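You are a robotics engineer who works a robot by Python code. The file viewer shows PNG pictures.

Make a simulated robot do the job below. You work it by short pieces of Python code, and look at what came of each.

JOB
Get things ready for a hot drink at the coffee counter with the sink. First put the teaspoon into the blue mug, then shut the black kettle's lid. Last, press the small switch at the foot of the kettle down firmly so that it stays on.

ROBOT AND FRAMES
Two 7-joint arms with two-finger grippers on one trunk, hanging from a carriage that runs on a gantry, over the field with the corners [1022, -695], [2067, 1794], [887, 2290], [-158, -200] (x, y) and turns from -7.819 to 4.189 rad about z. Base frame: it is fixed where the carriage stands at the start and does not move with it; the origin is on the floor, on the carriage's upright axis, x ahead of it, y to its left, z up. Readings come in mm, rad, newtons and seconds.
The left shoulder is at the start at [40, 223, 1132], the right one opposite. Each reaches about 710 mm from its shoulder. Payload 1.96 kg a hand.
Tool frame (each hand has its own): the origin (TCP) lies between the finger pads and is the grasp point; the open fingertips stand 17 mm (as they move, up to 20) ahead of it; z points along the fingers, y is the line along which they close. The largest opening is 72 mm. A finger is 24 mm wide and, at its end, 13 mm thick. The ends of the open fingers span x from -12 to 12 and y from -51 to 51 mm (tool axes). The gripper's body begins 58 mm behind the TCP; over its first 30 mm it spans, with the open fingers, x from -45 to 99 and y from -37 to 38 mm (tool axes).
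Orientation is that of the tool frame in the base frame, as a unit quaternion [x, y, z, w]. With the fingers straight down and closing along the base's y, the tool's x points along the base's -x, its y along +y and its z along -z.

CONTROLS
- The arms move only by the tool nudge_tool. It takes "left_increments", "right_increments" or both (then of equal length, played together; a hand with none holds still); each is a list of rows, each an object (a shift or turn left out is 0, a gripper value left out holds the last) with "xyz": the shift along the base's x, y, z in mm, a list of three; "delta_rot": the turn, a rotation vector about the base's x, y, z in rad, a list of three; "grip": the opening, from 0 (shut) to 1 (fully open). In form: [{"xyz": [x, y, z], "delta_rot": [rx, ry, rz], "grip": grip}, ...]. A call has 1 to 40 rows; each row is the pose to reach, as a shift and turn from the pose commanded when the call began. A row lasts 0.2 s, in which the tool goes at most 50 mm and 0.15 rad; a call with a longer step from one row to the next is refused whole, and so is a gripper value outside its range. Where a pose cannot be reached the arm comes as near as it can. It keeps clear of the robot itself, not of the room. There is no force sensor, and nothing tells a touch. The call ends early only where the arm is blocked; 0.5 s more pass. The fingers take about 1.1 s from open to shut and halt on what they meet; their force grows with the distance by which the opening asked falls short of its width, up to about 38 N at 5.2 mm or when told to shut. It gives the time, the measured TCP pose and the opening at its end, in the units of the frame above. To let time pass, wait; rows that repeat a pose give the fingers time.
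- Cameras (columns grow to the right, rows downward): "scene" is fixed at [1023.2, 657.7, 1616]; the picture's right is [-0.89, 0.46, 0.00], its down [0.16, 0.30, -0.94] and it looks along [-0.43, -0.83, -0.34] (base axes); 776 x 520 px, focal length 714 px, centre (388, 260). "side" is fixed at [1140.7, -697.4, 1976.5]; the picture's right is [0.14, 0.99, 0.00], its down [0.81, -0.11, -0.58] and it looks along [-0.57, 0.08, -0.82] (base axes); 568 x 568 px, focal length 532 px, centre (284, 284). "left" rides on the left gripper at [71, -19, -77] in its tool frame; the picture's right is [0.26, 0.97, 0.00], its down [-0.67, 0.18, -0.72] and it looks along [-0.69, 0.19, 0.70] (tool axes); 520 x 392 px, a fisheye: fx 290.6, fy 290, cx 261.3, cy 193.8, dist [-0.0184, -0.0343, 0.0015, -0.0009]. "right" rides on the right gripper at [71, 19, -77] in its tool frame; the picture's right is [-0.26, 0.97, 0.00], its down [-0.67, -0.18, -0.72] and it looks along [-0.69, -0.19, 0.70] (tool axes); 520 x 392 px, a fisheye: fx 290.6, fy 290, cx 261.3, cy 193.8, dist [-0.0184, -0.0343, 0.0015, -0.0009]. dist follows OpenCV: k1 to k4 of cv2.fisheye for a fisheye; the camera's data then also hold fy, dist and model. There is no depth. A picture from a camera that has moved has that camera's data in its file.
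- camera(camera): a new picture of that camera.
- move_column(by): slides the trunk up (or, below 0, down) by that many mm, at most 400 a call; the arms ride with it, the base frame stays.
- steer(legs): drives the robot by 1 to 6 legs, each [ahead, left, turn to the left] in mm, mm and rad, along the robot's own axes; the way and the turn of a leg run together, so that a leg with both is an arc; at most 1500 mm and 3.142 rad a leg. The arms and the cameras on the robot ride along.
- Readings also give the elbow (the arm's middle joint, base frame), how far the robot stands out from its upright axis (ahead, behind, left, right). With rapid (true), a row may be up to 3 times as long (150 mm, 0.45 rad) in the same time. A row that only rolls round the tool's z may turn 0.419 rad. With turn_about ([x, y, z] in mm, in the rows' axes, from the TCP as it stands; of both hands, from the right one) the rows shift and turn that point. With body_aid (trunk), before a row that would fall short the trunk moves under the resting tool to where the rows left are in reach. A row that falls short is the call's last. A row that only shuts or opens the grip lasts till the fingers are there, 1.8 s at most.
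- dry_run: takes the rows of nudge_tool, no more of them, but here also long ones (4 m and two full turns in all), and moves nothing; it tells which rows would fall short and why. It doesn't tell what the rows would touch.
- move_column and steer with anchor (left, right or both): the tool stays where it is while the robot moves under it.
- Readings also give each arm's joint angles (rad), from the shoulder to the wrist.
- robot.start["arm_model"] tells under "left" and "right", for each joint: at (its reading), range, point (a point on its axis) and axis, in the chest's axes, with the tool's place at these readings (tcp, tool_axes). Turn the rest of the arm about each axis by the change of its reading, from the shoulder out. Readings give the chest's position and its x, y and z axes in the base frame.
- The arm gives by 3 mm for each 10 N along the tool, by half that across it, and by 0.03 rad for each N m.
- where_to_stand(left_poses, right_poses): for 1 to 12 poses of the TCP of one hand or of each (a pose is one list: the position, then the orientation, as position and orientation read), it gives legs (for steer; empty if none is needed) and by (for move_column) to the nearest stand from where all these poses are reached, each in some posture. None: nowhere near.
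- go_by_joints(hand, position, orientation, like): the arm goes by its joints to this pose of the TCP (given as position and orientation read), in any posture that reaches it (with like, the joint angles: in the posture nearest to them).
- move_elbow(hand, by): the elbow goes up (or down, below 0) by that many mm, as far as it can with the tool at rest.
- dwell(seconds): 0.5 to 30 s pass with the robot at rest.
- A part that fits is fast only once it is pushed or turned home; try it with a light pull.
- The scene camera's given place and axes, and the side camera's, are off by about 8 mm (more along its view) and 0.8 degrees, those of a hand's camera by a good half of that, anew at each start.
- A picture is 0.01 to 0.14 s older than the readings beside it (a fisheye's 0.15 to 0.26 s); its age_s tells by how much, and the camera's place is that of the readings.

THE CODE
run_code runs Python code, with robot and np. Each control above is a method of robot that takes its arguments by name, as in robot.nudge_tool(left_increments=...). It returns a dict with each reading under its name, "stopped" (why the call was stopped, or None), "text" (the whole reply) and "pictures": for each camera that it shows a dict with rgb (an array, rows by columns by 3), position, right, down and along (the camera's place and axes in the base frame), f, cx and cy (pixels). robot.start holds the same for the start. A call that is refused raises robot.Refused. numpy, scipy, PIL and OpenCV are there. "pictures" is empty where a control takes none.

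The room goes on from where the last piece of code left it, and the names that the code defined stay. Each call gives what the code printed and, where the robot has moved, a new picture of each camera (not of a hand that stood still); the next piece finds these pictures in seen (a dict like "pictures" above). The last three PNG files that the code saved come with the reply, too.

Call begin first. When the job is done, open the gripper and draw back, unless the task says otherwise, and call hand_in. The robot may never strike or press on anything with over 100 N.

Request:
begin()

```text
The code runs in /workdir/runs/start0.
clock: 0.0
left_position: [311.7, -7.6, 1000.0]
left_orientation: [0.0, 1.0, 0.0, 0.0]
left_gripper_width: 72.2
left_joint angles: [2.414, -0.042, 1.082, 1.84, 0.827, -0.679, 0.361]
left_elbow: [223.6, 185.6, 1316.9]
right_position: [260.3, -400.4, 1001.3]
right_orientation: [0.0, 1.0, 0.001, 0.0]
right_gripper_width: 72.0
right_joint angles: [2.454, -0.182, -1.168, 2.196, -0.866, -0.578, -0.475]
right_elbow: [212.0, -200.1, 1327.7]
trunk travel left (down, up): [-775.0, 65.0]
robot x, y, heading: [0.9, 2.2, -0.0]
stands out: [358.0, 94.0, 282.0, 452.0]
chest position: [-0.7, -0.8, 1133.0]
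chest axes: [[1.0, 0.0, 0.0], [0.0, 1.0, 0.0], [0.0, 0.0, 1.0]]
at 0 s; pictures: scene, right, left, side
```

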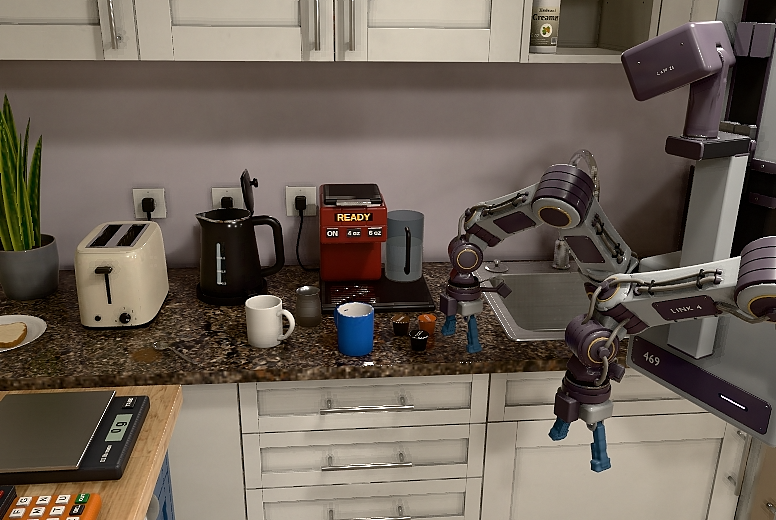

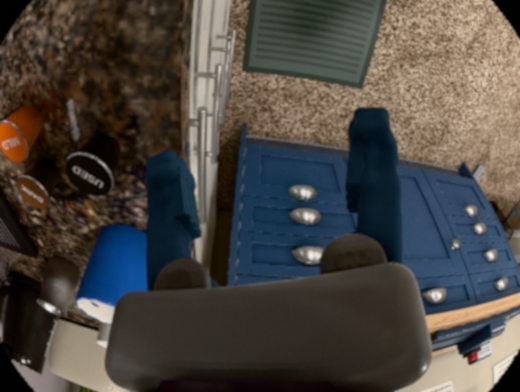

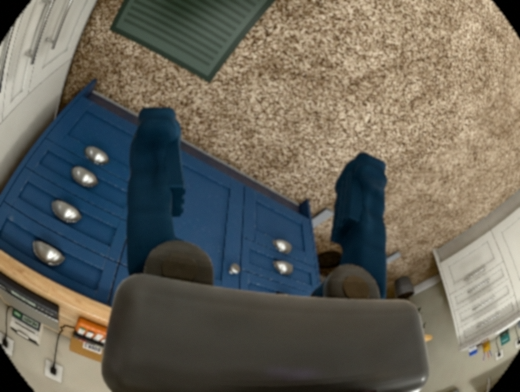

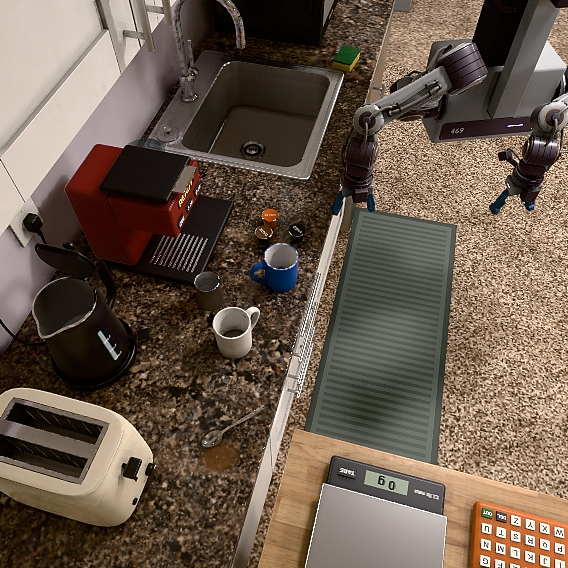

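```python
from PIL import Image
import cv2
print(robot.start.keys())
for k,v in robot.start['pictures'].items():
    print(k,{a:(b if a!='rgb' else b.shape) for a,b in v.items()})
print(robot.start['arm_model'])
def crop(p,box,s,name):
    im=Image.fromarray(p['rgb']).crop(box)
    im=im.resize((int(im.width*s),int(im.height*s)),Image.BICUBIC); im.save(name)
P0=robot.start['pictures']
crop(P0['scene'],(100,150,460,390),3.5,'a.png')
crop(P0['side'],(0,200,340,500),3.5,'b.png')
```

```text
dict_keys(['stopped', 'text', 'clock', 'left_position', 'left_orientation', 'left_gripper_width', 'left_joint angles', 'left_elbow', 'right_position', 'right_orientation', 'right_gripper_width', 'right_joint angles', 'right_elbow', 'trunk travel left (down, up)', 'robot x, y, heading', 'stands out', 'chest position', 'chest axes', 'pictures', 'arm_model'])
scene {'position': array([1023.2,  657.7, 1616. ]), 'right': array([-0.887 ,  0.4618,  0.    ]), 'down': array([ 0.1565,  0.3006, -0.9408]), 'along': array([-0.4345, -0.8345, -0.3389]), 'f': 714.3, 'cx': 388.0, 'cy': 260.0, 'age_s': 0.111, 'rgb': (520, 776, 3)}
right {'position': array([ 189. , -380.9, 1076.9]), 'right': array([ 2.612e-01,  9.653e-01, -6.000e-04]), 'down': array([ 0.6749, -0.1823,  0.7151]), 'along': array([ 0.6901, -0.1872, -0.6991]), 'f': 290.6, 'cx': 261.3, 'cy': 193.8, 'fy': 290.0, 'dist': array([-0.0184, -0.0343,  0.0015, -0.0009]), 'model': 'fisheye', 'age_s': 0.224, 'rgb': (392, 520, 3)}
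left {'position': array([ 240.1,  -24.3, 1077.4]), 'right': array([-2.620e-01,  9.651e-01, -4.000e-04]), 'down': array([0.6748, 0.1835, 0.7148]), 'along': array([ 0.6899,  0.187 , -0.6993]), 'f': 290.6, 'cx': 261.3, 'cy': 193.8, 'fy': 290.0, 'dist': array([-0.0184, -0.0343,  0.0015, -0.0009]), 'model': 'fisheye', 'age_s': 0.207, 'rgb': (392, 520, 3)}
side {'position': array([1140.7, -697.4, 1976.5]), 'right': array([0.1369, 0.9906, 0.    ]), 'down': array([ 0.8101, -0.112 , -0.5756]), 'along': array([-0.5701,  0.0788, -0.8178]), 'f': 532.1, 'cx': 284.0, 'cy': 284.0, 'age_s': 0.061, 'rgb': (568, 568, 3)}
{'left': {'at': [2.41344, -0.04154, 1.08141, 1.8401, 0.82781, -0.67946, 0.36076], 'range': [[-1.15192, 2.96706], [-0.40143, 2.56563], [-2.56563, 2.56563], [0.03491, 2.51327], [-1.46608, 1.46608], [-2.00713, 2.00713], [-3.00197, 3.00197]], 'point': [[40.0, 157.9, 0.0], [40.0, 222.7, 0.0], [92.0, 219.4, 58.3], [222.3, 187.4, 184.9], [270.6, 8.6, 95.0], [311.5, -6.8, 41.0], [311.5, -6.8, -14.0]], 'axis': [[0.0, -1.0, 0.0], [-0.7464, 0.0, 0.6655], [-0.6649, 0.0415, -0.7458], [0.6718, 0.4696, -0.5728], [0.7278, -0.2746, 0.6284], [-0.353, -0.9356, 0.0], [0.0, 0.0, 1.0]], 'slides': [False, False, False, False, False, False, False], 'tcp': [311.5, -6.8, -132.0], 'tool_axes': [[-1.0, 0.0, 0.0], [0.0, 1.0, 0.0], [0.0, 0.0, -1.0]]}, 'right': {'at': [2.45463, -0.18134, -1.1671, 2.19615, -0.86516, -0.57735, -0.47543], 'range': [[-1.15192, 2.96706], [-0.40143, 2.56563], [-2.56563, 2.56563], [0.03491, 2.51327], [-1.46608, 1.46608], [-2.00713, 2.00713], [-3.00197, 3.00197]], 'point': [[40.0, -157.9, 0.0], [40.0, -222.7, 0.0], [88.8, -208.6, 59.5], [213.9, -200.8, 194.8], [227.7, -382.6, 99.2], [261.4, -399.9, 41.0], [261.4, -400.0, -14.0]], 'axis': [[0.0, -1.0, 0.0], [0.7731, 0.0, -0.6343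], [0.6239, 0.1803, 0.7605], [0.6661, 0.3863, -0.638], [-0.7451, 0.3833, -0.5458], [-0.4576, -0.8891, 0.0003], [-0.0002, -0.0002, -1.0]], 'slides': [False, False, False, False, False, False, False], 'tcp': [261.4, -400.0, -132.0], 'tool_axes': [[-1.0, -0.0002, 0.0002], [-0.0002, 1.0, -0.0002], [-0.0002, -0.0002, -1.0]]}}
at 0 s; pictures: a.png, b.png
```

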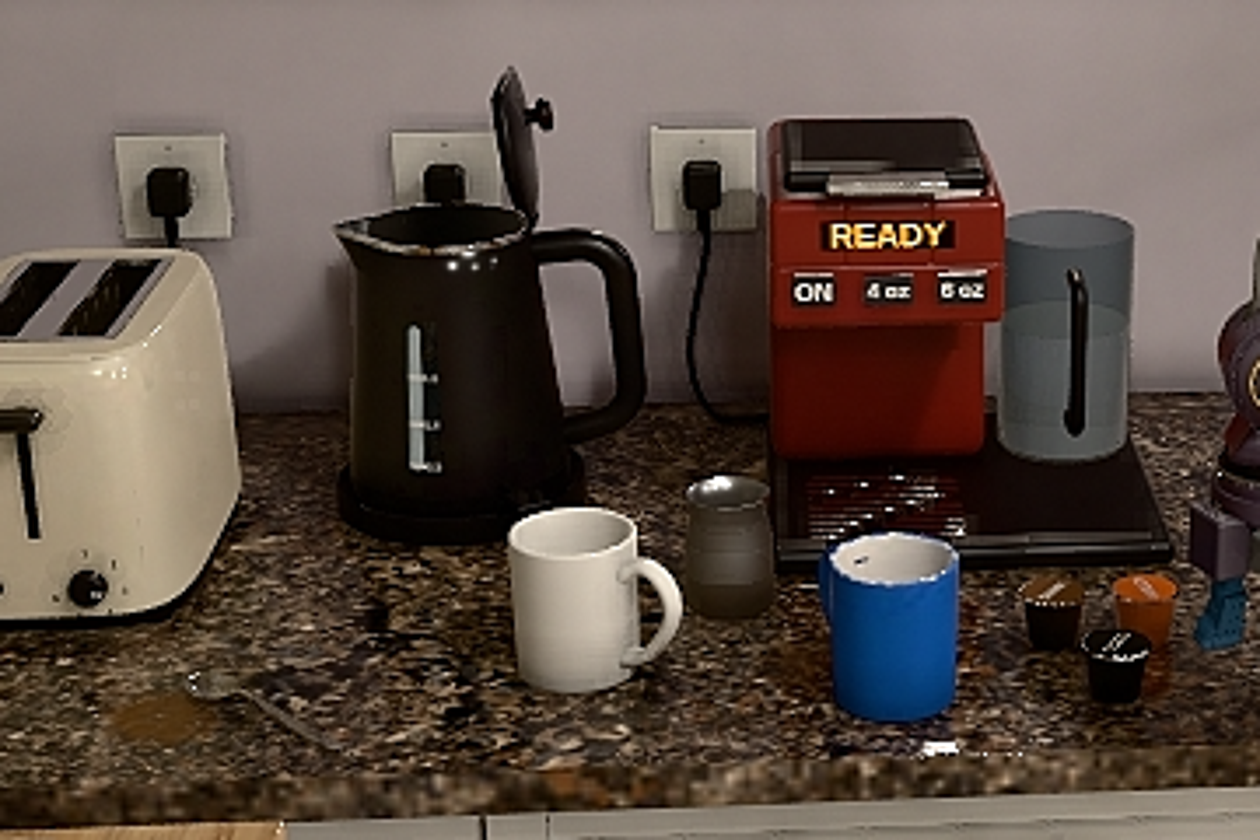

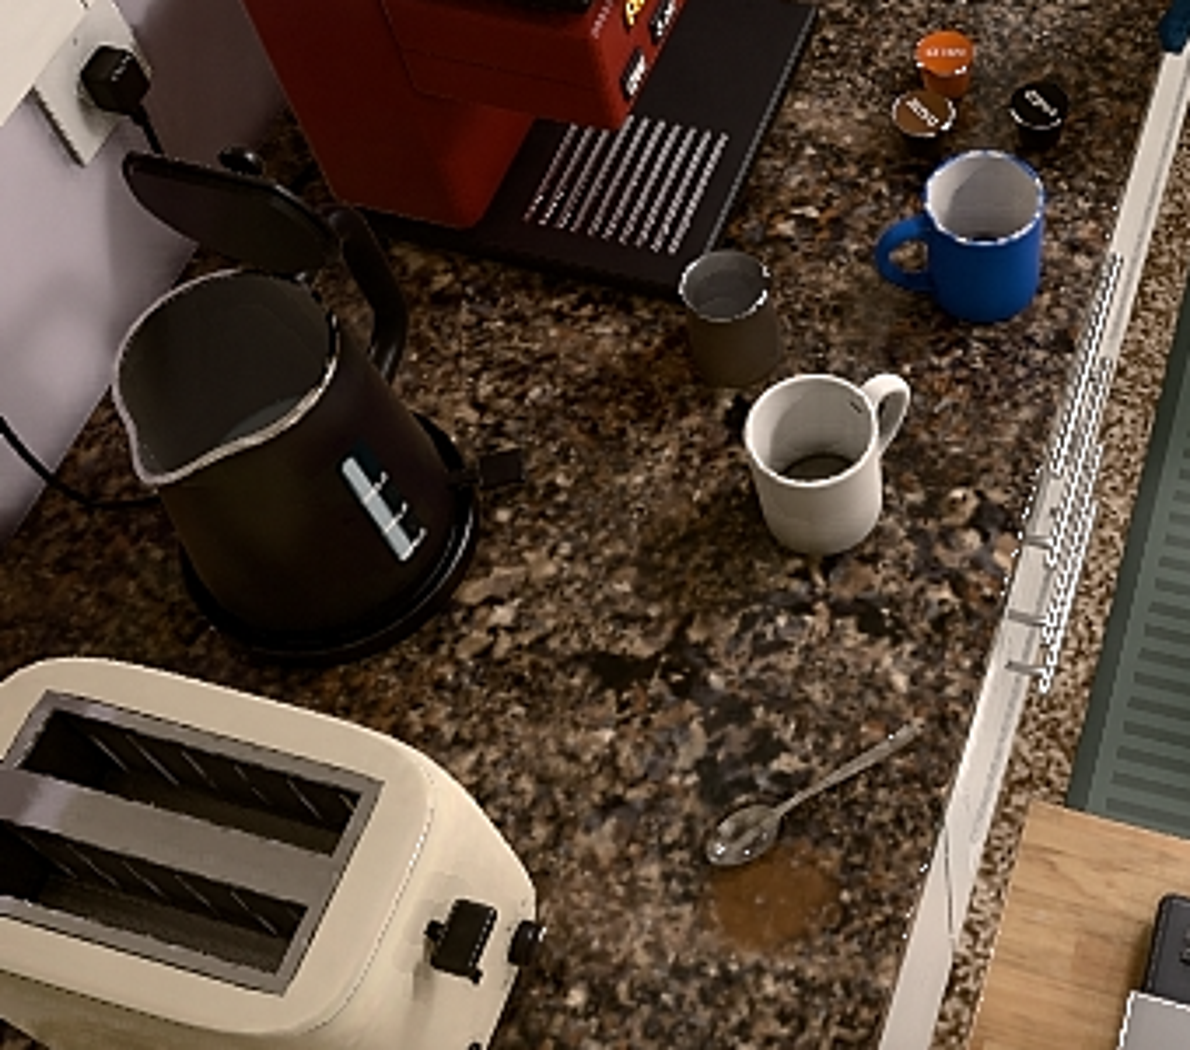

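```python
from scipy.spatial.transform import Rotation as Rot
np.set_printoptions(precision=3,suppress=True,linewidth=150)
def ray(p,u,v):
    x=(u-p['cx'])/p['f']; y=(v-p['cy'])/p.get('fy',p['f'])
    if p.get('model')=='fisheye':
        td=np.hypot(x,y); t=td; k=p['dist']
        for i in range(30):
            t=td/(1+k[0]*t**2+k[1]*t**4+k[2]*t**6+k[3]*t**8)
        s=np.sin(t)/max(td,1e-9); d=np.array([x*s,y*s,np.cos(t)])
    else: d=np.array([x,y,1.])
    d=d[0]*p['right']+d[1]*p['down']+d[2]*p['along']
    return np.array(p['position'],float),d/np.linalg.norm(d)
def proj(p,X):
    d=np.array(X,float)-p['position']; x,y,z=d@p['right'],d@p['down'],d@p['along']
    if p.get('model')=='fisheye':
        r=np.hypot(x,y); t=np.arctan2(r,z); k=p['dist']; td=t*(1+k[0]*t**2+k[1]*t**4+k[2]*t**6+k[3]*t**8)
        return np.array([p['cx']+p['f']*td*x/r,p['cy']+p['fy']*td*y/r])
    return np.array([p['cx']+p['f']*x/z,p['cy']+p['f']*y/z])
def tri(*obs):
    A=np.zeros((3,3));b=np.zeros(3);R=[]
    for p,u,v in obs:
        o,d=ray(p,u,v);M=np.eye(3)-np.outer(d,d);A+=M;b+=M@o;R.append((o,M))
    X=np.linalg.solve(A,b)
    return X,np.array([np.linalg.norm(M@(X-o)) for o,M in R])
def onz(p,u,v,z):
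    o,d=ray(p,u,v);return o+d*(z-o[2])/d[2]
sc=lambda u,v:(P0['scene'],100+u/3.5-.5,150+v/3.5-.5)
sd=lambda u,v:(P0['side'],u/3.5-.5,200+v/3.5-.5)
for n,a,b in [('bowl',(213,685),(742,835)),('hend',(340,750),(920,728)),('blue rim',(895,558),(985,198)),('white rim',(574,532),(812,427)),('jug',(728,492),(725,285)),('knob',(545,113),(240,160)),('lidtop',(510,68),(130,160)),('spout',(335,228),(147,478)),('stain',(163,720),(772,897)),('orange',(1145,587),(945,50)),('kettle rim',(450,228),(230,365)),('toast knob',(87,590),(530,942))]:
    print(n,*tri(sc(*a),sd(*b)))
```

```text
bowl [ 794.466 -789.487  935.213] [26.73 26.73]
hend [ 743.026 -683.226  929.1  ] [26.942 26.942]
blue rim [ 425.32  -604.399 1020.118] [23.314 23.314]
white rim [ 583.855 -727.559 1021.225] [24.827 24.827]
jug [ 465.441 -774.107 1009.804] [24.711 24.711]
knob [ 505.875 -999.575 1220.964] [24.025 24.025]
lidtop [  516.714 -1044.719  1243.958] [22.547 22.547]
spout [  641.225 -1059.637  1139.226] [25.712 25.712]
stain [ 827.673 -775.809  924.654] [26.276 26.276]
orange [ 245.099 -610.007  963.386] [25.168 25.168]
kettle rim [  571.902 -1026.093  1137.237] [22.454 22.454]
toast knob [ 847.537 -901.309  964.372] [27.037 27.037]
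at 0 s; pictures: none, as the robot has not moved
```

```python
U=np.array([0.9221,-0.3869,0]);N=np.array([0.3869,0.9221,0]);Z=np.array([0,0,1.])
def un(X): X=np.array(X,float); return np.array([X@U,X@N,X[2]])
def xyz(u,n,z): return u*U+n*N+z*Z
print('island corner',un(tri((P0['scene'],181,385),(P0['side'],295,431))[0]))
print('cab bottom', [un(onz(P0['scene'],400,62,z)) for z in (1400,1450)])
for h,c,px in [('right','scene',[(449,334),(474,351)]),('left','scene',[(555,439),(601,469)]),('right','side',[(335,213),(372,210)]),('left','side',[(495,212),(530,211)])]:
    p=np.array(robot.start[h+'_position'])
    print(h,c,[proj(P0[c],p+[0,s*43,-17]) for s in(-1,1)],px)
S=dict(robot.start)
def upd(r):
    global S
    S.update({k:v for k,v in r.items() if k not in('pictures',)})
    if r.get('stopped'): print('STOPPED',r['stopped'])
    return r
r=upd(robot.move_column(by=60))
rows=[{'xyz':[0,0,z]} for z in (20,45,70,90)]
r=upd(robot.nudge_tool(left_increments=rows,right_increments=rows));print(r['text'])
```

```text
island corner [ 971.881 -268.199  919.22 ]
cab bottom [array([  406.183, -1845.28 ,  1400.   ]), array([  471.657, -1186.109,  1450.   ])]
right scene [array([470.044, 330.199]), array([494.642, 347.076])] [(449, 334), (474, 351)]
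left scene [array([582.8  , 433.817]), array([623.403, 463.482])] [(555, 439), (601, 469)]
right side [array([336.312, 215.939]), array([369.873, 212.459])] [(335, 213), (372, 210)]
left side [array([493.974, 215.437]), array([526.672, 211.967])] [(495, 212), (530, 211)]
clock: 2.6
left_position: [311.7, -6.6, 1149.2]
left_orientation: [0.0, 1.0, 0.0, 0.0]
left_gripper_width: 72.2
left_joint angles: [2.62, -0.017, 1.114, 1.714, 0.89, -0.969, 0.262]
left_elbow: [180.7, 195.0, 1412.2]
right_position: [261.4, -398.6, 1150.2]
right_orientation: [0.0, 1.0, 0.001, 0.0]
right_gripper_width: 72.0
right_joint angles: [2.667, -0.244, -1.237, 2.07, -0.942, -0.901, -0.374]
right_elbow: [164.1, -185.3, 1418.2]
left joints allow a turn about the tool's z of: [3.84, -2.967]
right joints allow a turn about the tool's z of: [3.491, -2.618]
trunk travel left (down, up): [-835.0, 5.0]
robot x, y, heading: [0.9, 2.2, -0.0]
stands out: [357.0, 94.0, 283.0, 451.0]
chest position: [-0.9, 0.3, 1191.2]
chest axes: [[1.0, 0.0, 0.0], [0.0, 1.0, 0.0], [0.0, 0.0, 1.0]]
at 3 s; pictures: scene, right, left, side
```

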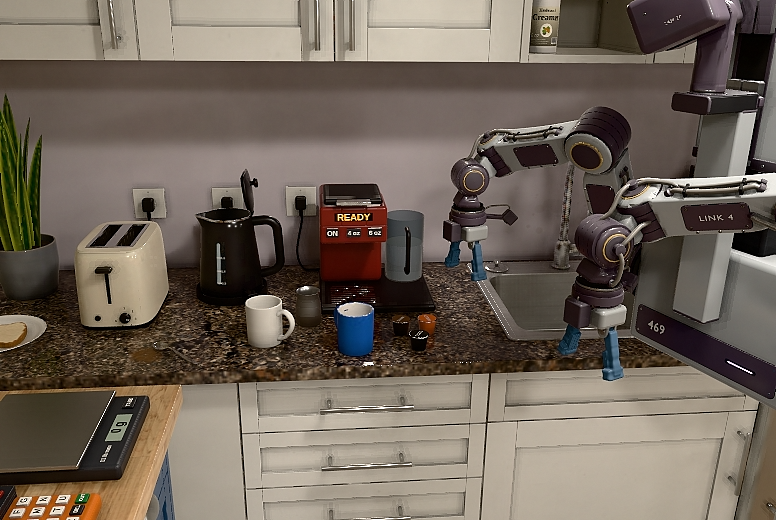

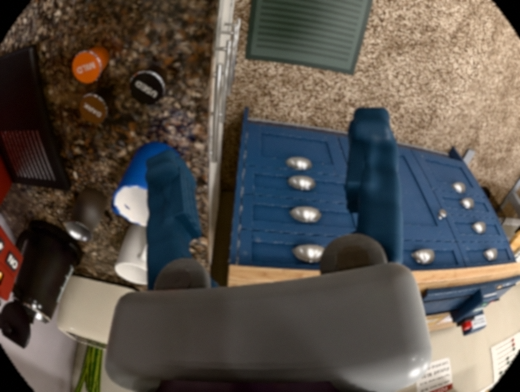

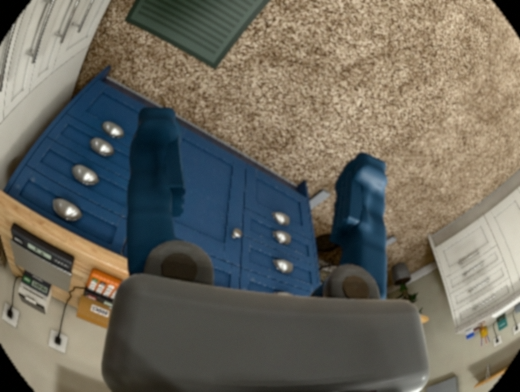

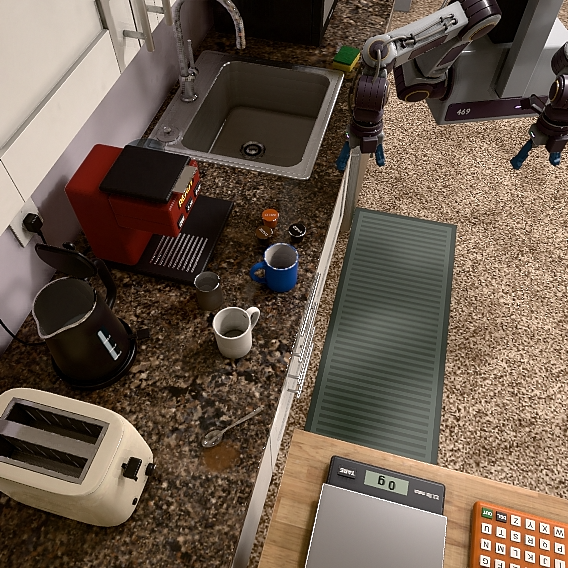

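```python
P1={k:seen[k] for k in seen}
S1=dict(S)
HEAD=np.arctan2(-N[1],-N[0]);print(HEAD)
t=xyz(520,200,0)
r=upd(robot.steer(legs=[[t[0],t[1],0],[0,0,HEAD]]));print(r['text'])
```

```text
-1.96807211410477
clock: 10.4
left_position: [432.0, -302.8, 1149.4]
left_orientation: [0.829, 0.559, 0.0, 0.0]
left_gripper_width: 72.2
left_joint angles: [2.62, -0.019, 1.114, 1.714, 0.89, -0.969, 0.262]
left_elbow: [666.0, -255.0, 1412.3]
right_position: [88.3, -109.9, 1149.2]
right_orientation: [0.829, 0.559, 0.001, 0.0]
right_gripper_width: 72.0
right_joint angles: [2.669, -0.244, -1.237, 2.07, -0.942, -0.901, -0.374]
right_elbow: [319.3, -100.8, 1419.3]
trunk travel left (down, up): [-835.0, 5.0]
robot x, y, heading: [554.4, -18.7, -1.953]
stands out: [357.0, 94.0, 283.0, 451.0]
chest position: [554.6, -16.9, 1191.0]
chest axes: [[-0.3741, -0.9274, 0.0], [0.9274, -0.3741, 0.0], [0.0, 0.0, 1.0]]
at 10 s; pictures: scene, right, left, side
```

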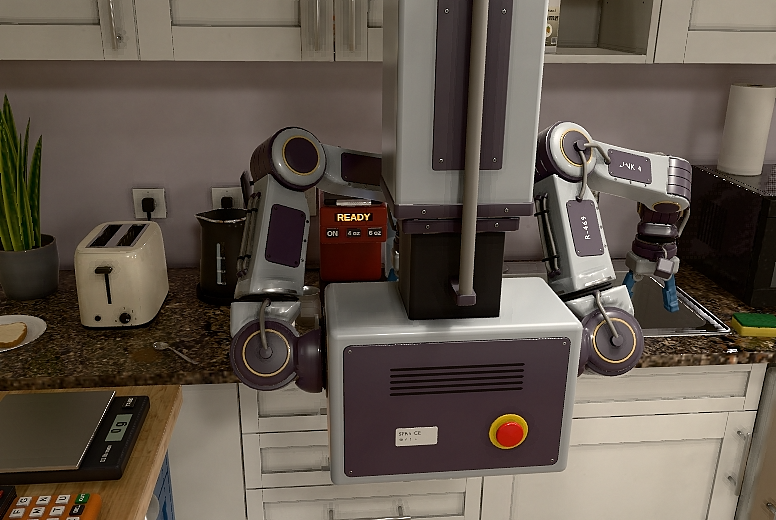

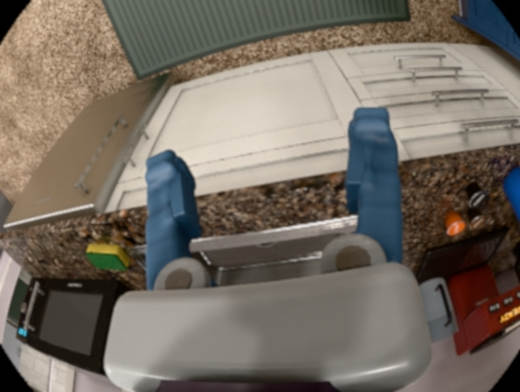

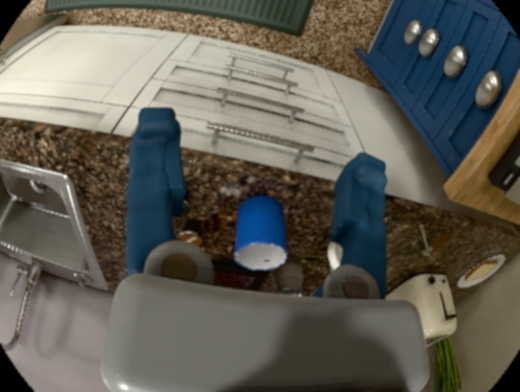

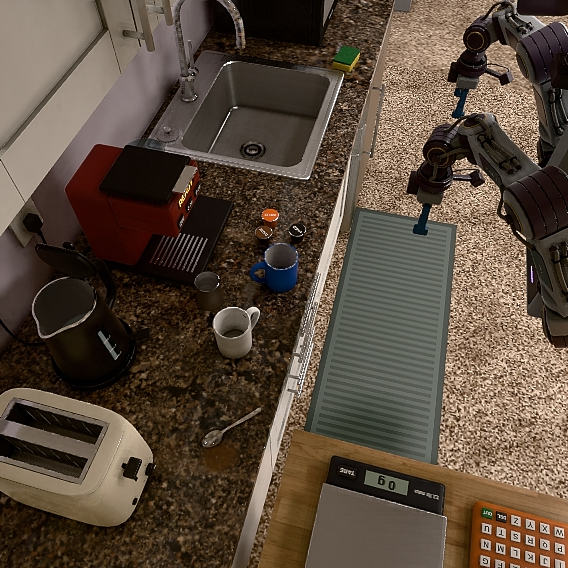

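```python
C=np.array([U,N,Z]).T   # counter frame -> base
def pose(h,s=None):
    s=s or S
    return C.T@np.array(s[h+'_position']), C.T@Rot.from_quat(s[h+'_orientation']).as_matrix()
def RZ(a): return Rot.from_rotvec([0,0,np.radians(a)]).as_matrix()
def RX(a): return Rot.from_rotvec([np.radians(a),0,0]).as_matrix()
def RY(a): return Rot.from_rotvec([0,np.radians(a),0]).as_matrix()
R0=np.array([[0,1,0],[1,0,0],[0,0,-1.]]).T  # x=+n, y=+u, z=down
def ori(yaw=0,tilt=0,roll=0):
    # tilt>0: fingers point towards the wall (before yaw); yaw>0: to the left
    return RZ(yaw)@RX(-tilt)@R0@RZ(roll)
print(ori(0,30)[:,2],ori(45,30)[:,2])
def mkrows(h,wps,step=40,rstep=0.12,start=None):
    p0,Rr0=start if start is not None else pose(h)
    rows=[];pp,RR=p0,Rr0
    for w in wps:
        p=np.array(w[0],float) if w[0] is not None else pp
        R=w[1] if len(w)>1 and w[1] is not None else RR
        rv=Rot.from_matrix(R@RR.T).as_rotvec()
        n=max(1,int(np.ceil(max(np.linalg.norm(p-pp)/step,np.linalg.norm(rv)/rstep))))
        for i in range(1,n+1):
            f=i/n; pi=pp+(p-pp)*f; Ri=Rot.from_rotvec(rv*f).as_matrix()@RR
            rows.append({'xyz':(C@(pi-p0)).tolist(),'delta_rot':(C@Rot.from_matrix(Ri@Rr0.T).as_rotvec()).tolist()})
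        pp,RR=p,R
    return rows
def show(h):
    p,R=pose(h);print(h,'p',p,'z',R[:,2],'y',R[:,1],'w',S[h+'_gripper_width'],'q',S[h+'_joint angles'],'elbow',un(S[h+'_elbow']),'chest',un(S['chest position']))
def go(h,*wps,step=40,rstep=0.12,dry=False,**kw):
    rows=mkrows(h,wps,step,rstep)
    if dry:
        r=robot.dry_run(**{h+'_increments':rows});print(r['text']);return r
    r=upd(robot.nudge_tool(**{h+'_increments':rows},**kw));show(h);return r
def grip(h,g):
    r=upd(robot.nudge_tool(**{h+'_increments':[{'grip':g}]}));print(h,'width',S[h+'_gripper_width']);return r
def drive(u,n,head=HEAD,**kw):
    x,y,hd=S['robot x, y, heading'];t=xyz(u,n,0)[:2]-[x,y]
    a=t@[np.cos(hd),np.sin(hd)];l=t@[-np.sin(hd),np.cos(hd)]
    r=upd(robot.steer(legs=[[float(a),float(l),float(head-hd)]],**kw));print('robot',un(S['robot x, y, heading']));return r
SH=[]
def snap(c):
    r=robot.camera(camera=c);upd(r);p=dict(r['pictures'][c]);p['name']=c
    if c in('left','right'): p['pose']=pose(c)
    p['S']=dict(S);SH.append(p);return p
drive(720,80)
show('left')
go('left',([850,-260,1130],ori(0,0)),([980,-300,1100],ori(0,0)),dry=True)
```

```text
[ 0.    -0.5   -0.866] [ 0.354 -0.354 -0.866]
robot [722.688  80.594  -1.972]
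left p [ 715.286 -234.396 1149.   ] z [ 0.002 -0.001 -1.   ] y [ 1.    -0.001  0.002] w 72.2 q [2.62, -0.019, 1.114, 1.714, 0.89, -0.969, 0.262] elbow [ 915.479 -103.116 1411.4  ] chest [ 723.289   76.834 1192.5  ]
every row is in reach
at 12 s; pictures: scene, right, left, side
```

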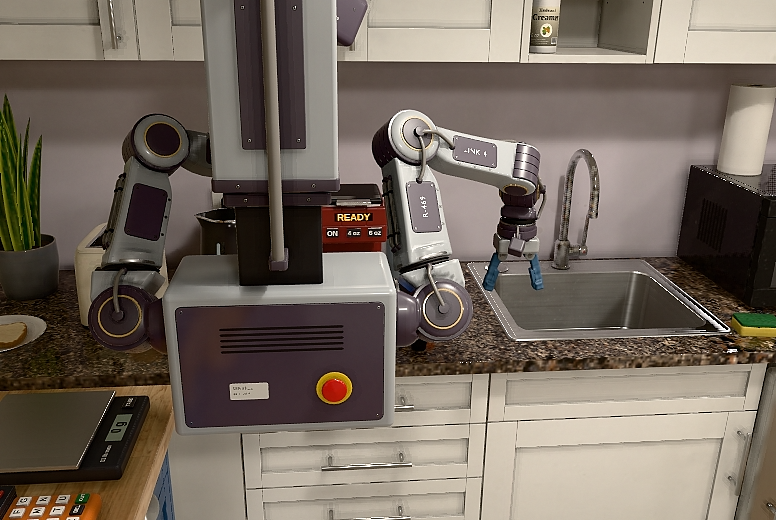

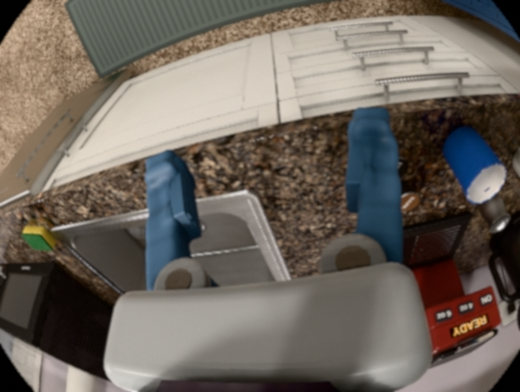

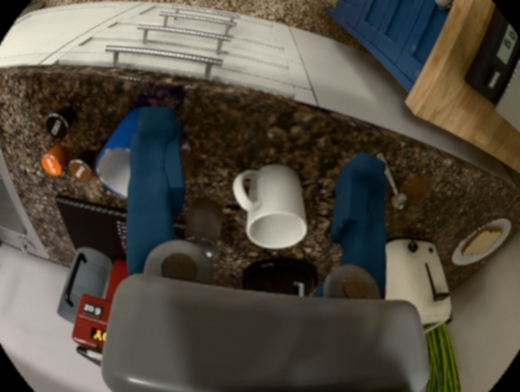

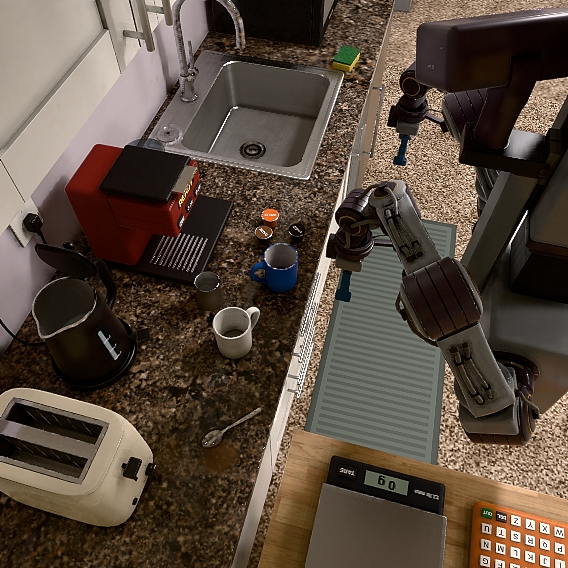

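```python
def mont(ps,name,cols=2,s=1.5):
    ims=[cv2.resize(p['rgb'] if isinstance(p,dict) else p,None,fx=s,fy=s,interpolation=cv2.INTER_CUBIC) for p in ps]
    h=max(i.shape[0] for i in ims);w=max(i.shape[1] for i in ims);rows=(len(ims)+cols-1)//cols
    M=np.zeros((rows*h,cols*w,3),np.uint8)
    for k,i in enumerate(ims): M[k//cols*h:k//cols*h+i.shape[0],k%cols*w:k%cols*w+i.shape[1]]=i
    Image.fromarray(M).save(name)
snap('left');snap('side');snap('scene')
L=[]
for p,R in [([850,-300,1110],ori(0,10)),([970,-330,1060],ori(0,0)),([960,-380,1040],ori(35,0)),([930,-420,1080],ori(0,25))]:
    go('left',(p,R));robot.dwell(seconds=0.5);L.append(snap('left'));snap('side')
mont(L,'a.png')
```

```text
left p [ 852.054 -300.093 1109.3  ] z [-0.005 -0.169 -0.986] y [ 1.    -0.007 -0.004] w 72.2 q [2.627, 0.298, 0.798, 1.96, 0.845, -0.616, -0.016] elbow [1002.785 -103.137 1404.1  ] chest [ 723.667   76.451 1192.5  ]
left p [ 968.638 -328.28  1058.2  ] z [ 0.001 -0.006 -1.   ] y [1.    0.006 0.001] w 72.2 q [2.512, 0.424, 0.466, 1.787, 0.819, -0.689, -0.414] elbow [1039.231 -127.969 1371.5  ] chest [ 723.628   76.543 1192.5  ]
left p [ 960.735 -379.745 1042.5  ] z [-0.001  0.004 -1.   ] y [0.818 0.575 0.002] w 72.2 q [2.295, 0.332, 0.543, 1.459, 0.897, -0.752, 0.072] elbow [1015.176 -167.559 1342.6  ] chest [ 723.721   76.582 1192.5  ]
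left p [ 926.567 -423.144 1079.7  ] z [ 0.001 -0.425 -0.905] y [1.    0.002 0.001] w 72.2 q [2.438, 0.358, 0.565, 1.682, 0.698, -0.316, -0.309] elbow [1026.934 -144.407 1369.5  ] chest [ 723.667   76.451 1193.   ]
at 21 s; pictures: scene, left, side, a.png
```

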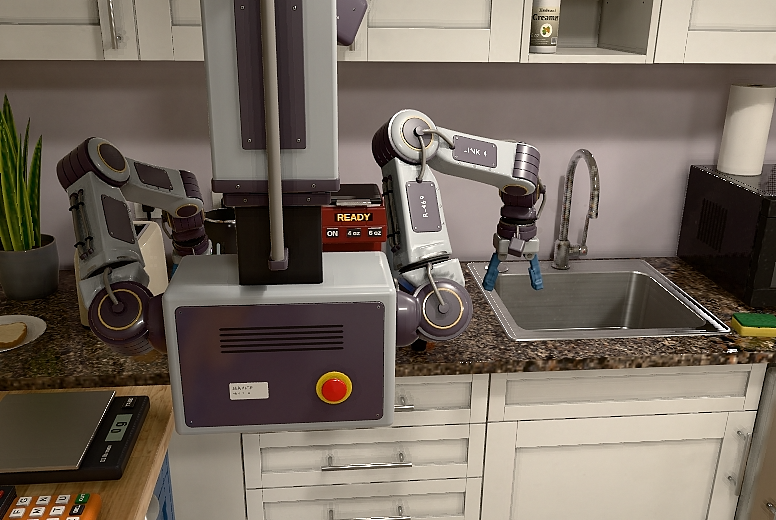

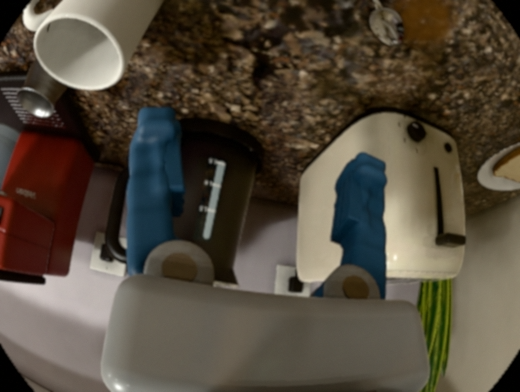

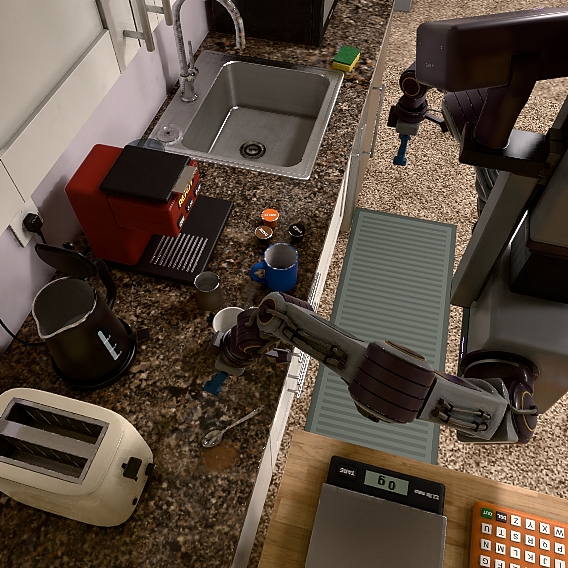

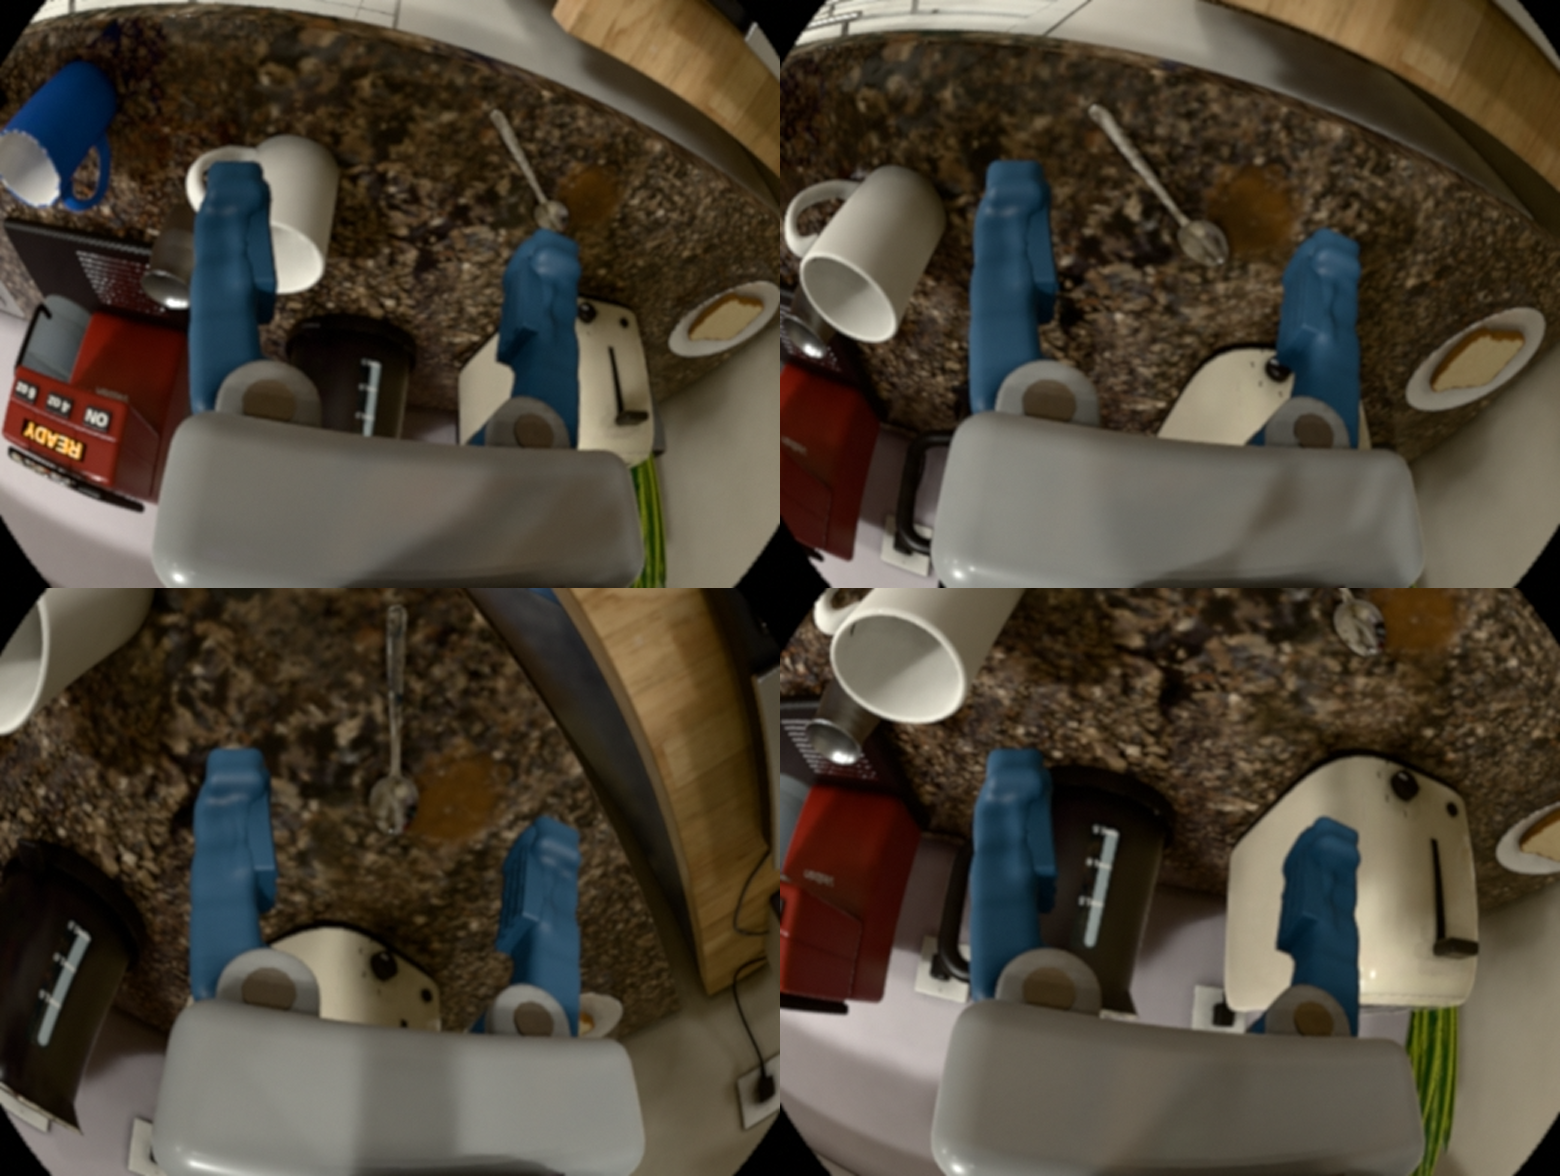

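```python
for p,R in [([870,-480,1090],ori(0,10)),([930,-440,1060],ori(-30,5)),([960,-400,1060],ori(60,-15)),([760,-380,1120],ori(-30,0)),([640,-400,1130],ori(0,-15))]:
    go('left',(p,R));robot.dwell(seconds=0.5);L.append(snap('left'));snap('side')
mont(L[4:],'a.png',cols=3,s=1.25)
```

```text
left p [ 871.321 -478.858 1090.3  ] z [ 0.002 -0.174 -0.985] y [ 1.    -0.001  0.002] w 72.2 q [2.135, -0.079, 0.415, 0.841, 0.731, -1.025, -0.417] elbow [ 915.542 -196.568 1308.8  ] chest [ 723.721   76.582 1193.   ]
left p [ 932.546 -439.722 1061.8  ] z [-0.047 -0.071 -0.996] y [ 0.866 -0.5   -0.005] w 72.2 q [2.25, 0.126, 0.335, 1.194, 0.529, -0.951, -0.866] elbow [ 968.362 -180.045 1337.2  ] chest [ 723.667   76.451 1193.   ]
left p [ 958.392 -399.489 1058.9  ] z [-0.222  0.131 -0.966] y [0.501 0.865 0.002] w 72.2 q [2.114, 0.298, 0.614, 1.012, 1.124, -1.098, 0.148] elbow [1007.699 -192.385 1303.8  ] chest [ 723.759   76.489 1192.7  ]
left p [ 759.924 -380.067 1120.5  ] z [-0.    -0.003 -1.   ] y [ 0.866 -0.501  0.001] w 72.2 q [2.386, -0.218, 0.581, 1.152, 0.661, -1.161, -0.574] elbow [ 873.996 -150.018 1359.7  ] chest [ 723.759   76.489 1192.8  ]
left p [ 696.635 -390.247 1123.7  ] z [ 0.016  0.144 -0.989] y [ 0.971 -0.236 -0.019] w 72.2 q [2.068, -0.41, 0.293, 0.504, -0.208, -1.658, 0.469] elbow [ 835.477 -182.013 1281.2  ] chest [ 723.673   77.212 1192.2  ]
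at 34 s; pictures: scene, left, side, a.png
```

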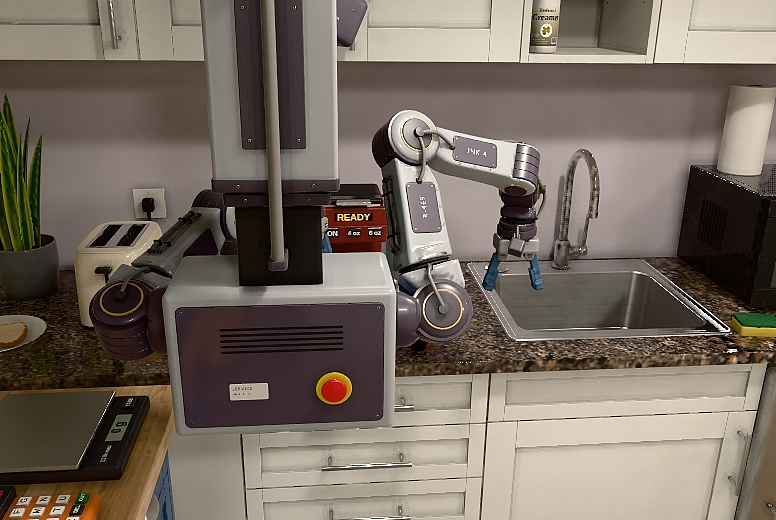

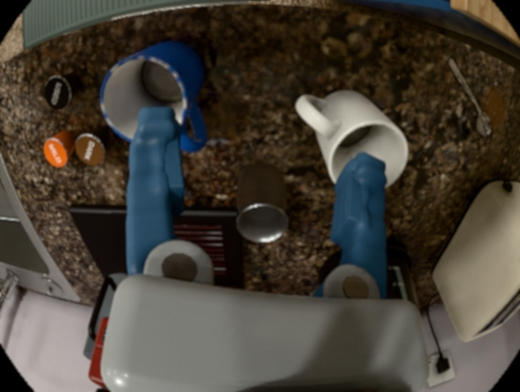

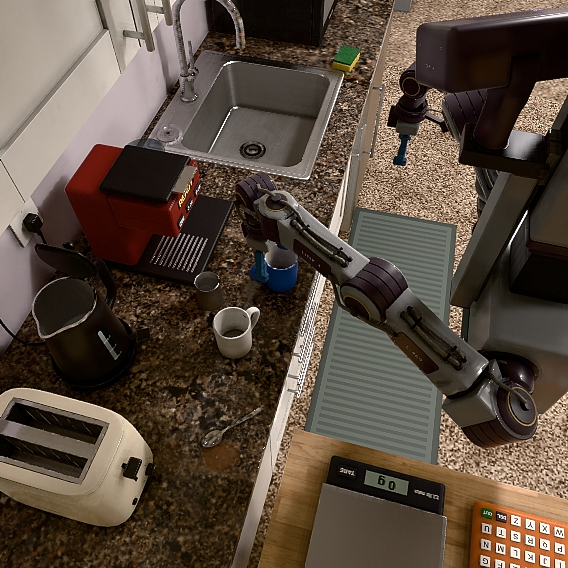

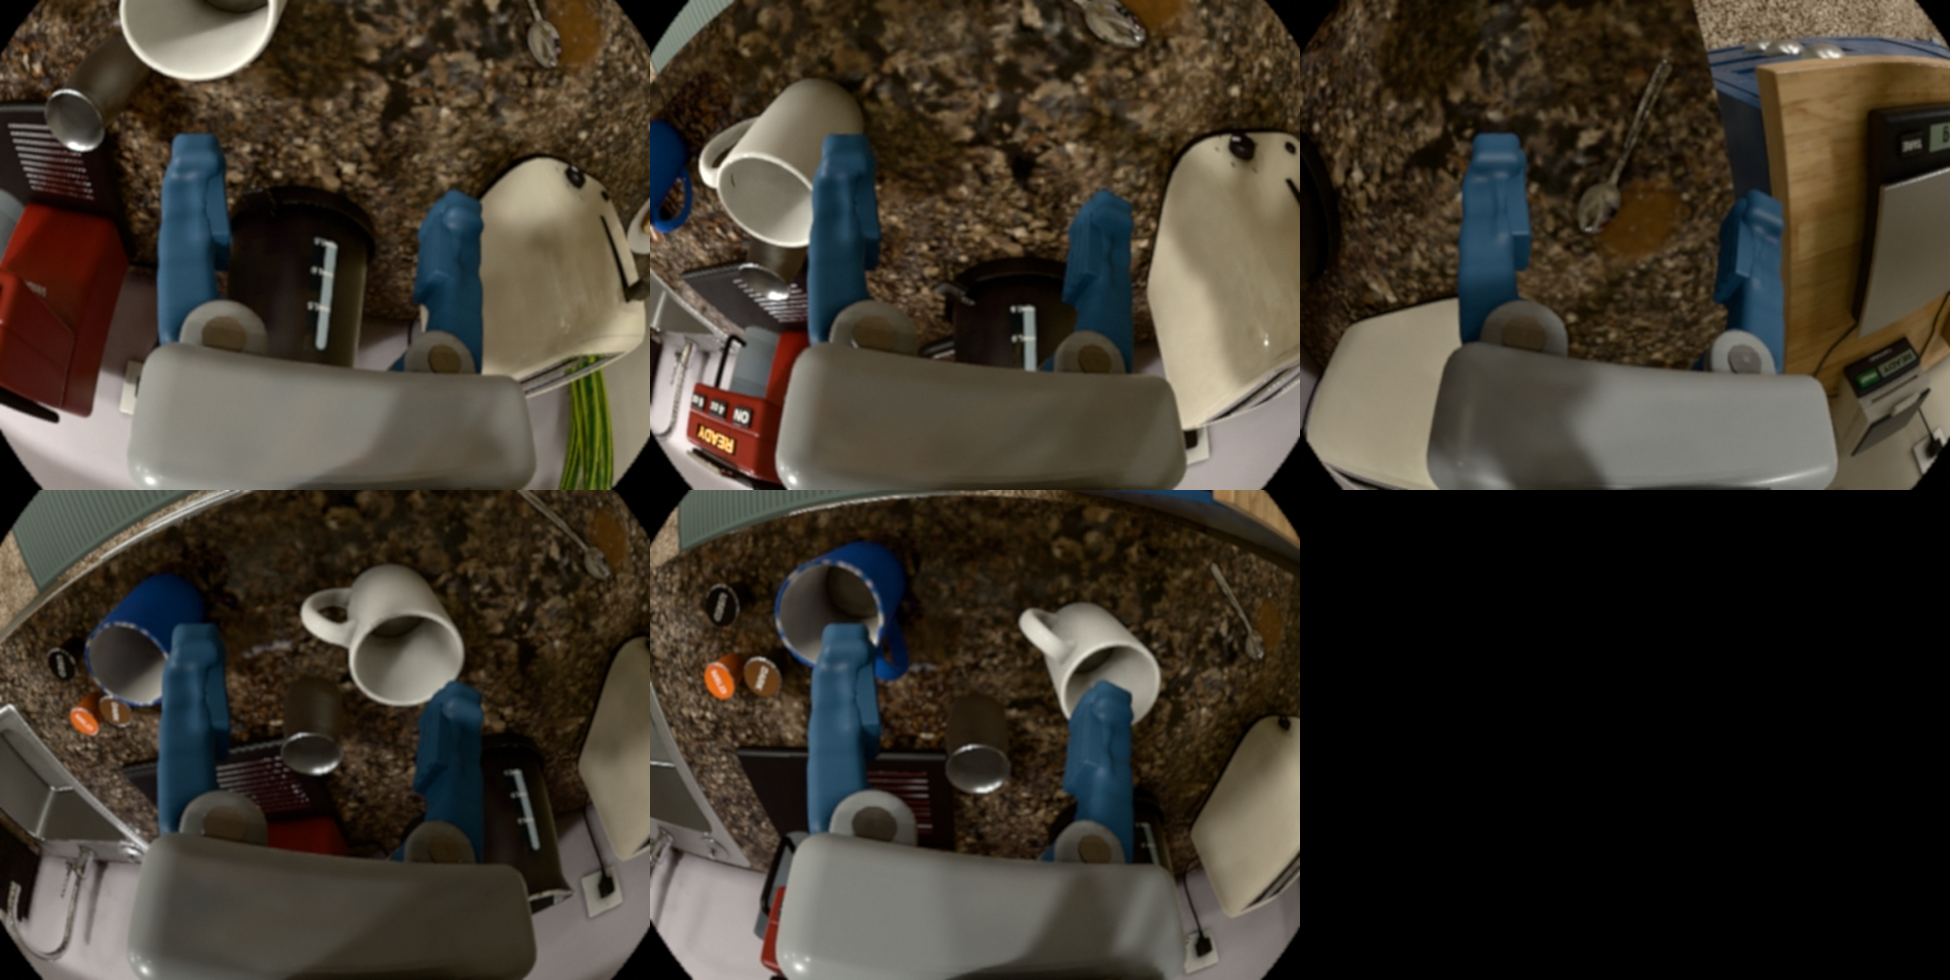

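```python
from scipy.optimize import least_squares
def cam(p):
    # camera pose in the counter frame
    R=np.array([p['right'],p['down'],p['along']]).T
    u,_,vt=np.linalg.svd(R)
    return C.T@np.array(p['position'],float),C.T@(u@vt)
def projv(p,X,cp=None):
    o,R=cp if cp is not None else camc(p)
    d=(np.asarray(X,float)-o)@R;x,y,z=d[...,0],d[...,1],d[...,2]
    if p.get('model')=='fisheye':
        r=np.hypot(x,y)+1e-9; t=np.arctan2(r,z); k=p['dist']; td=t*(1+k[0]*t**2+k[1]*t**4+k[2]*t**6+k[3]*t**8)
        td=np.where(t>1.3,10,td)
        return np.stack([p['cx']+p['f']*td*x/r,p['cy']+p['fy']*td*y/r],-1)
    return np.stack([p['cx']+p['f']*x/z,p['cy']+p['f']*y/z],-1)
def rays(p,uv,cp=None):
    o,R=cp if cp is not None else camc(p);uv=np.asarray(uv,float)
    x=(uv[...,0]-p['cx'])/p['f']; y=(uv[...,1]-p['cy'])/p.get('fy',p['f'])
    if p.get('model')=='fisheye':
        td=np.hypot(x,y)+1e-12; t=td; k=p['dist']
        for i in range(20): t=td/(1+k[0]*t**2+k[1]*t**4+k[2]*t**6+k[3]*t**8)
        s=np.sin(t)/td; d=np.stack([x*s,y*s,np.cos(t)],-1)
    else: d=np.stack([x,y,np.ones_like(x)],-1)
    d=d@R.T;return o,d/np.linalg.norm(d,axis=-1,keepdims=True)
CAL={k:np.zeros(6) for k in('left','right','side','scene')}
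def app(cp,x):
    o,R=cp;return o+R@x[:3],R@Rot.from_rotvec(x[3:]).as_matrix()
def camc(p):
    return p['cp'] if 'cp' in p else app(cam(p),CAL[p['name']])
def plane(p,uv,z,cp=None):
    o,d=rays(p,uv,cp);return o+d*((z-o[2])/d[...,2])[...,None]
def T(*obs):
    A=np.zeros((3,3));b=np.zeros(3);R=[]
    for p,u,v in obs:
        o,d=rays(p,[u,v]);M=np.eye(3)-np.outer(d,d);A+=M;b+=M@o;R.append((o,M))
    X=np.linalg.solve(A,b)
    return X,np.array([np.linalg.norm(M@(X-o)) for o,M in R])
gm=np.full((392,520),255,np.uint8)
cv2.fillPoly(gm,[np.array([(132,100),(185,100),(192,235),(222,255),(222,280),(305,285),(328,240),(326,180),(355,146),(392,152),(394,290),(432,305),(438,392),(95,392),(100,300),(120,270),(120,160)],np.int32)],0)
yy,xx=np.mgrid[:392,:520];gm[np.hypot(xx-261,yy-194)>280]=0
def rect(p,z,box=(520,1150,-700,-300),res=1.0):
    us=np.arange(box[0],box[1],res);ns=np.arange(box[2],box[3],res)
    G=np.stack([*np.meshgrid(us,ns),np.full((len(ns),len(us)),z)],-1)
    uv=projv(p,G).astype(np.float32)
    im=cv2.remap(p['rgb'],uv[...,0],uv[...,1],cv2.INTER_CUBIC)
    m=gm if p['name']=='left' else np.full(p['rgb'].shape[:2],255,np.uint8)
    return im,cv2.remap(m,uv[...,0],uv[...,1],cv2.INTER_NEAREST),G
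print(T((L[0],496/1.5,112/1.5),(L[1],(1094-780)/1.5,108/1.5),(L[2],396/1.5,(606-588)/1.5),(L[6],(1665-1300)/1.25,62/1.25)))
for k in P0: P0[k]['name']=k
mont([rect(p,915)[0] for p in L[:8]+[P0['side']]],'a.png',cols=3,s=1)
for p in L:
    o,R=cam(p);t,Rt=p['pose'];print(Rt.T@(o-t),Rot.from_matrix(Rt.T@R).as_rotvec())
```

```text
(array([ 930.27 , -353.328,  908.92 ]), array([0.876, 1.012, 2.155, 2.511]))
[ 70.308 -20.887 -77.72 ] [-0.68  -0.518  1.23 ]
[ 72.225 -19.95  -76.624] [-0.68  -0.517  1.233]
[ 71.34  -18.506 -77.545] [-0.679 -0.525  1.231]
[ 73.137 -18.63  -77.782] [-0.677 -0.521  1.229]
[ 71.347 -19.06  -77.492] [-0.678 -0.52   1.233]
[ 70.868 -19.46  -75.868] [-0.677 -0.518  1.231]
[ 71.674 -18.339 -77.163] [-0.678 -0.52   1.233]
[ 72.732 -19.247 -77.509] [-0.676 -0.52   1.23 ]
[ 70.543 -19.499 -77.512] [-0.675 -0.52   1.235]
at 34 s; pictures: a.png
```

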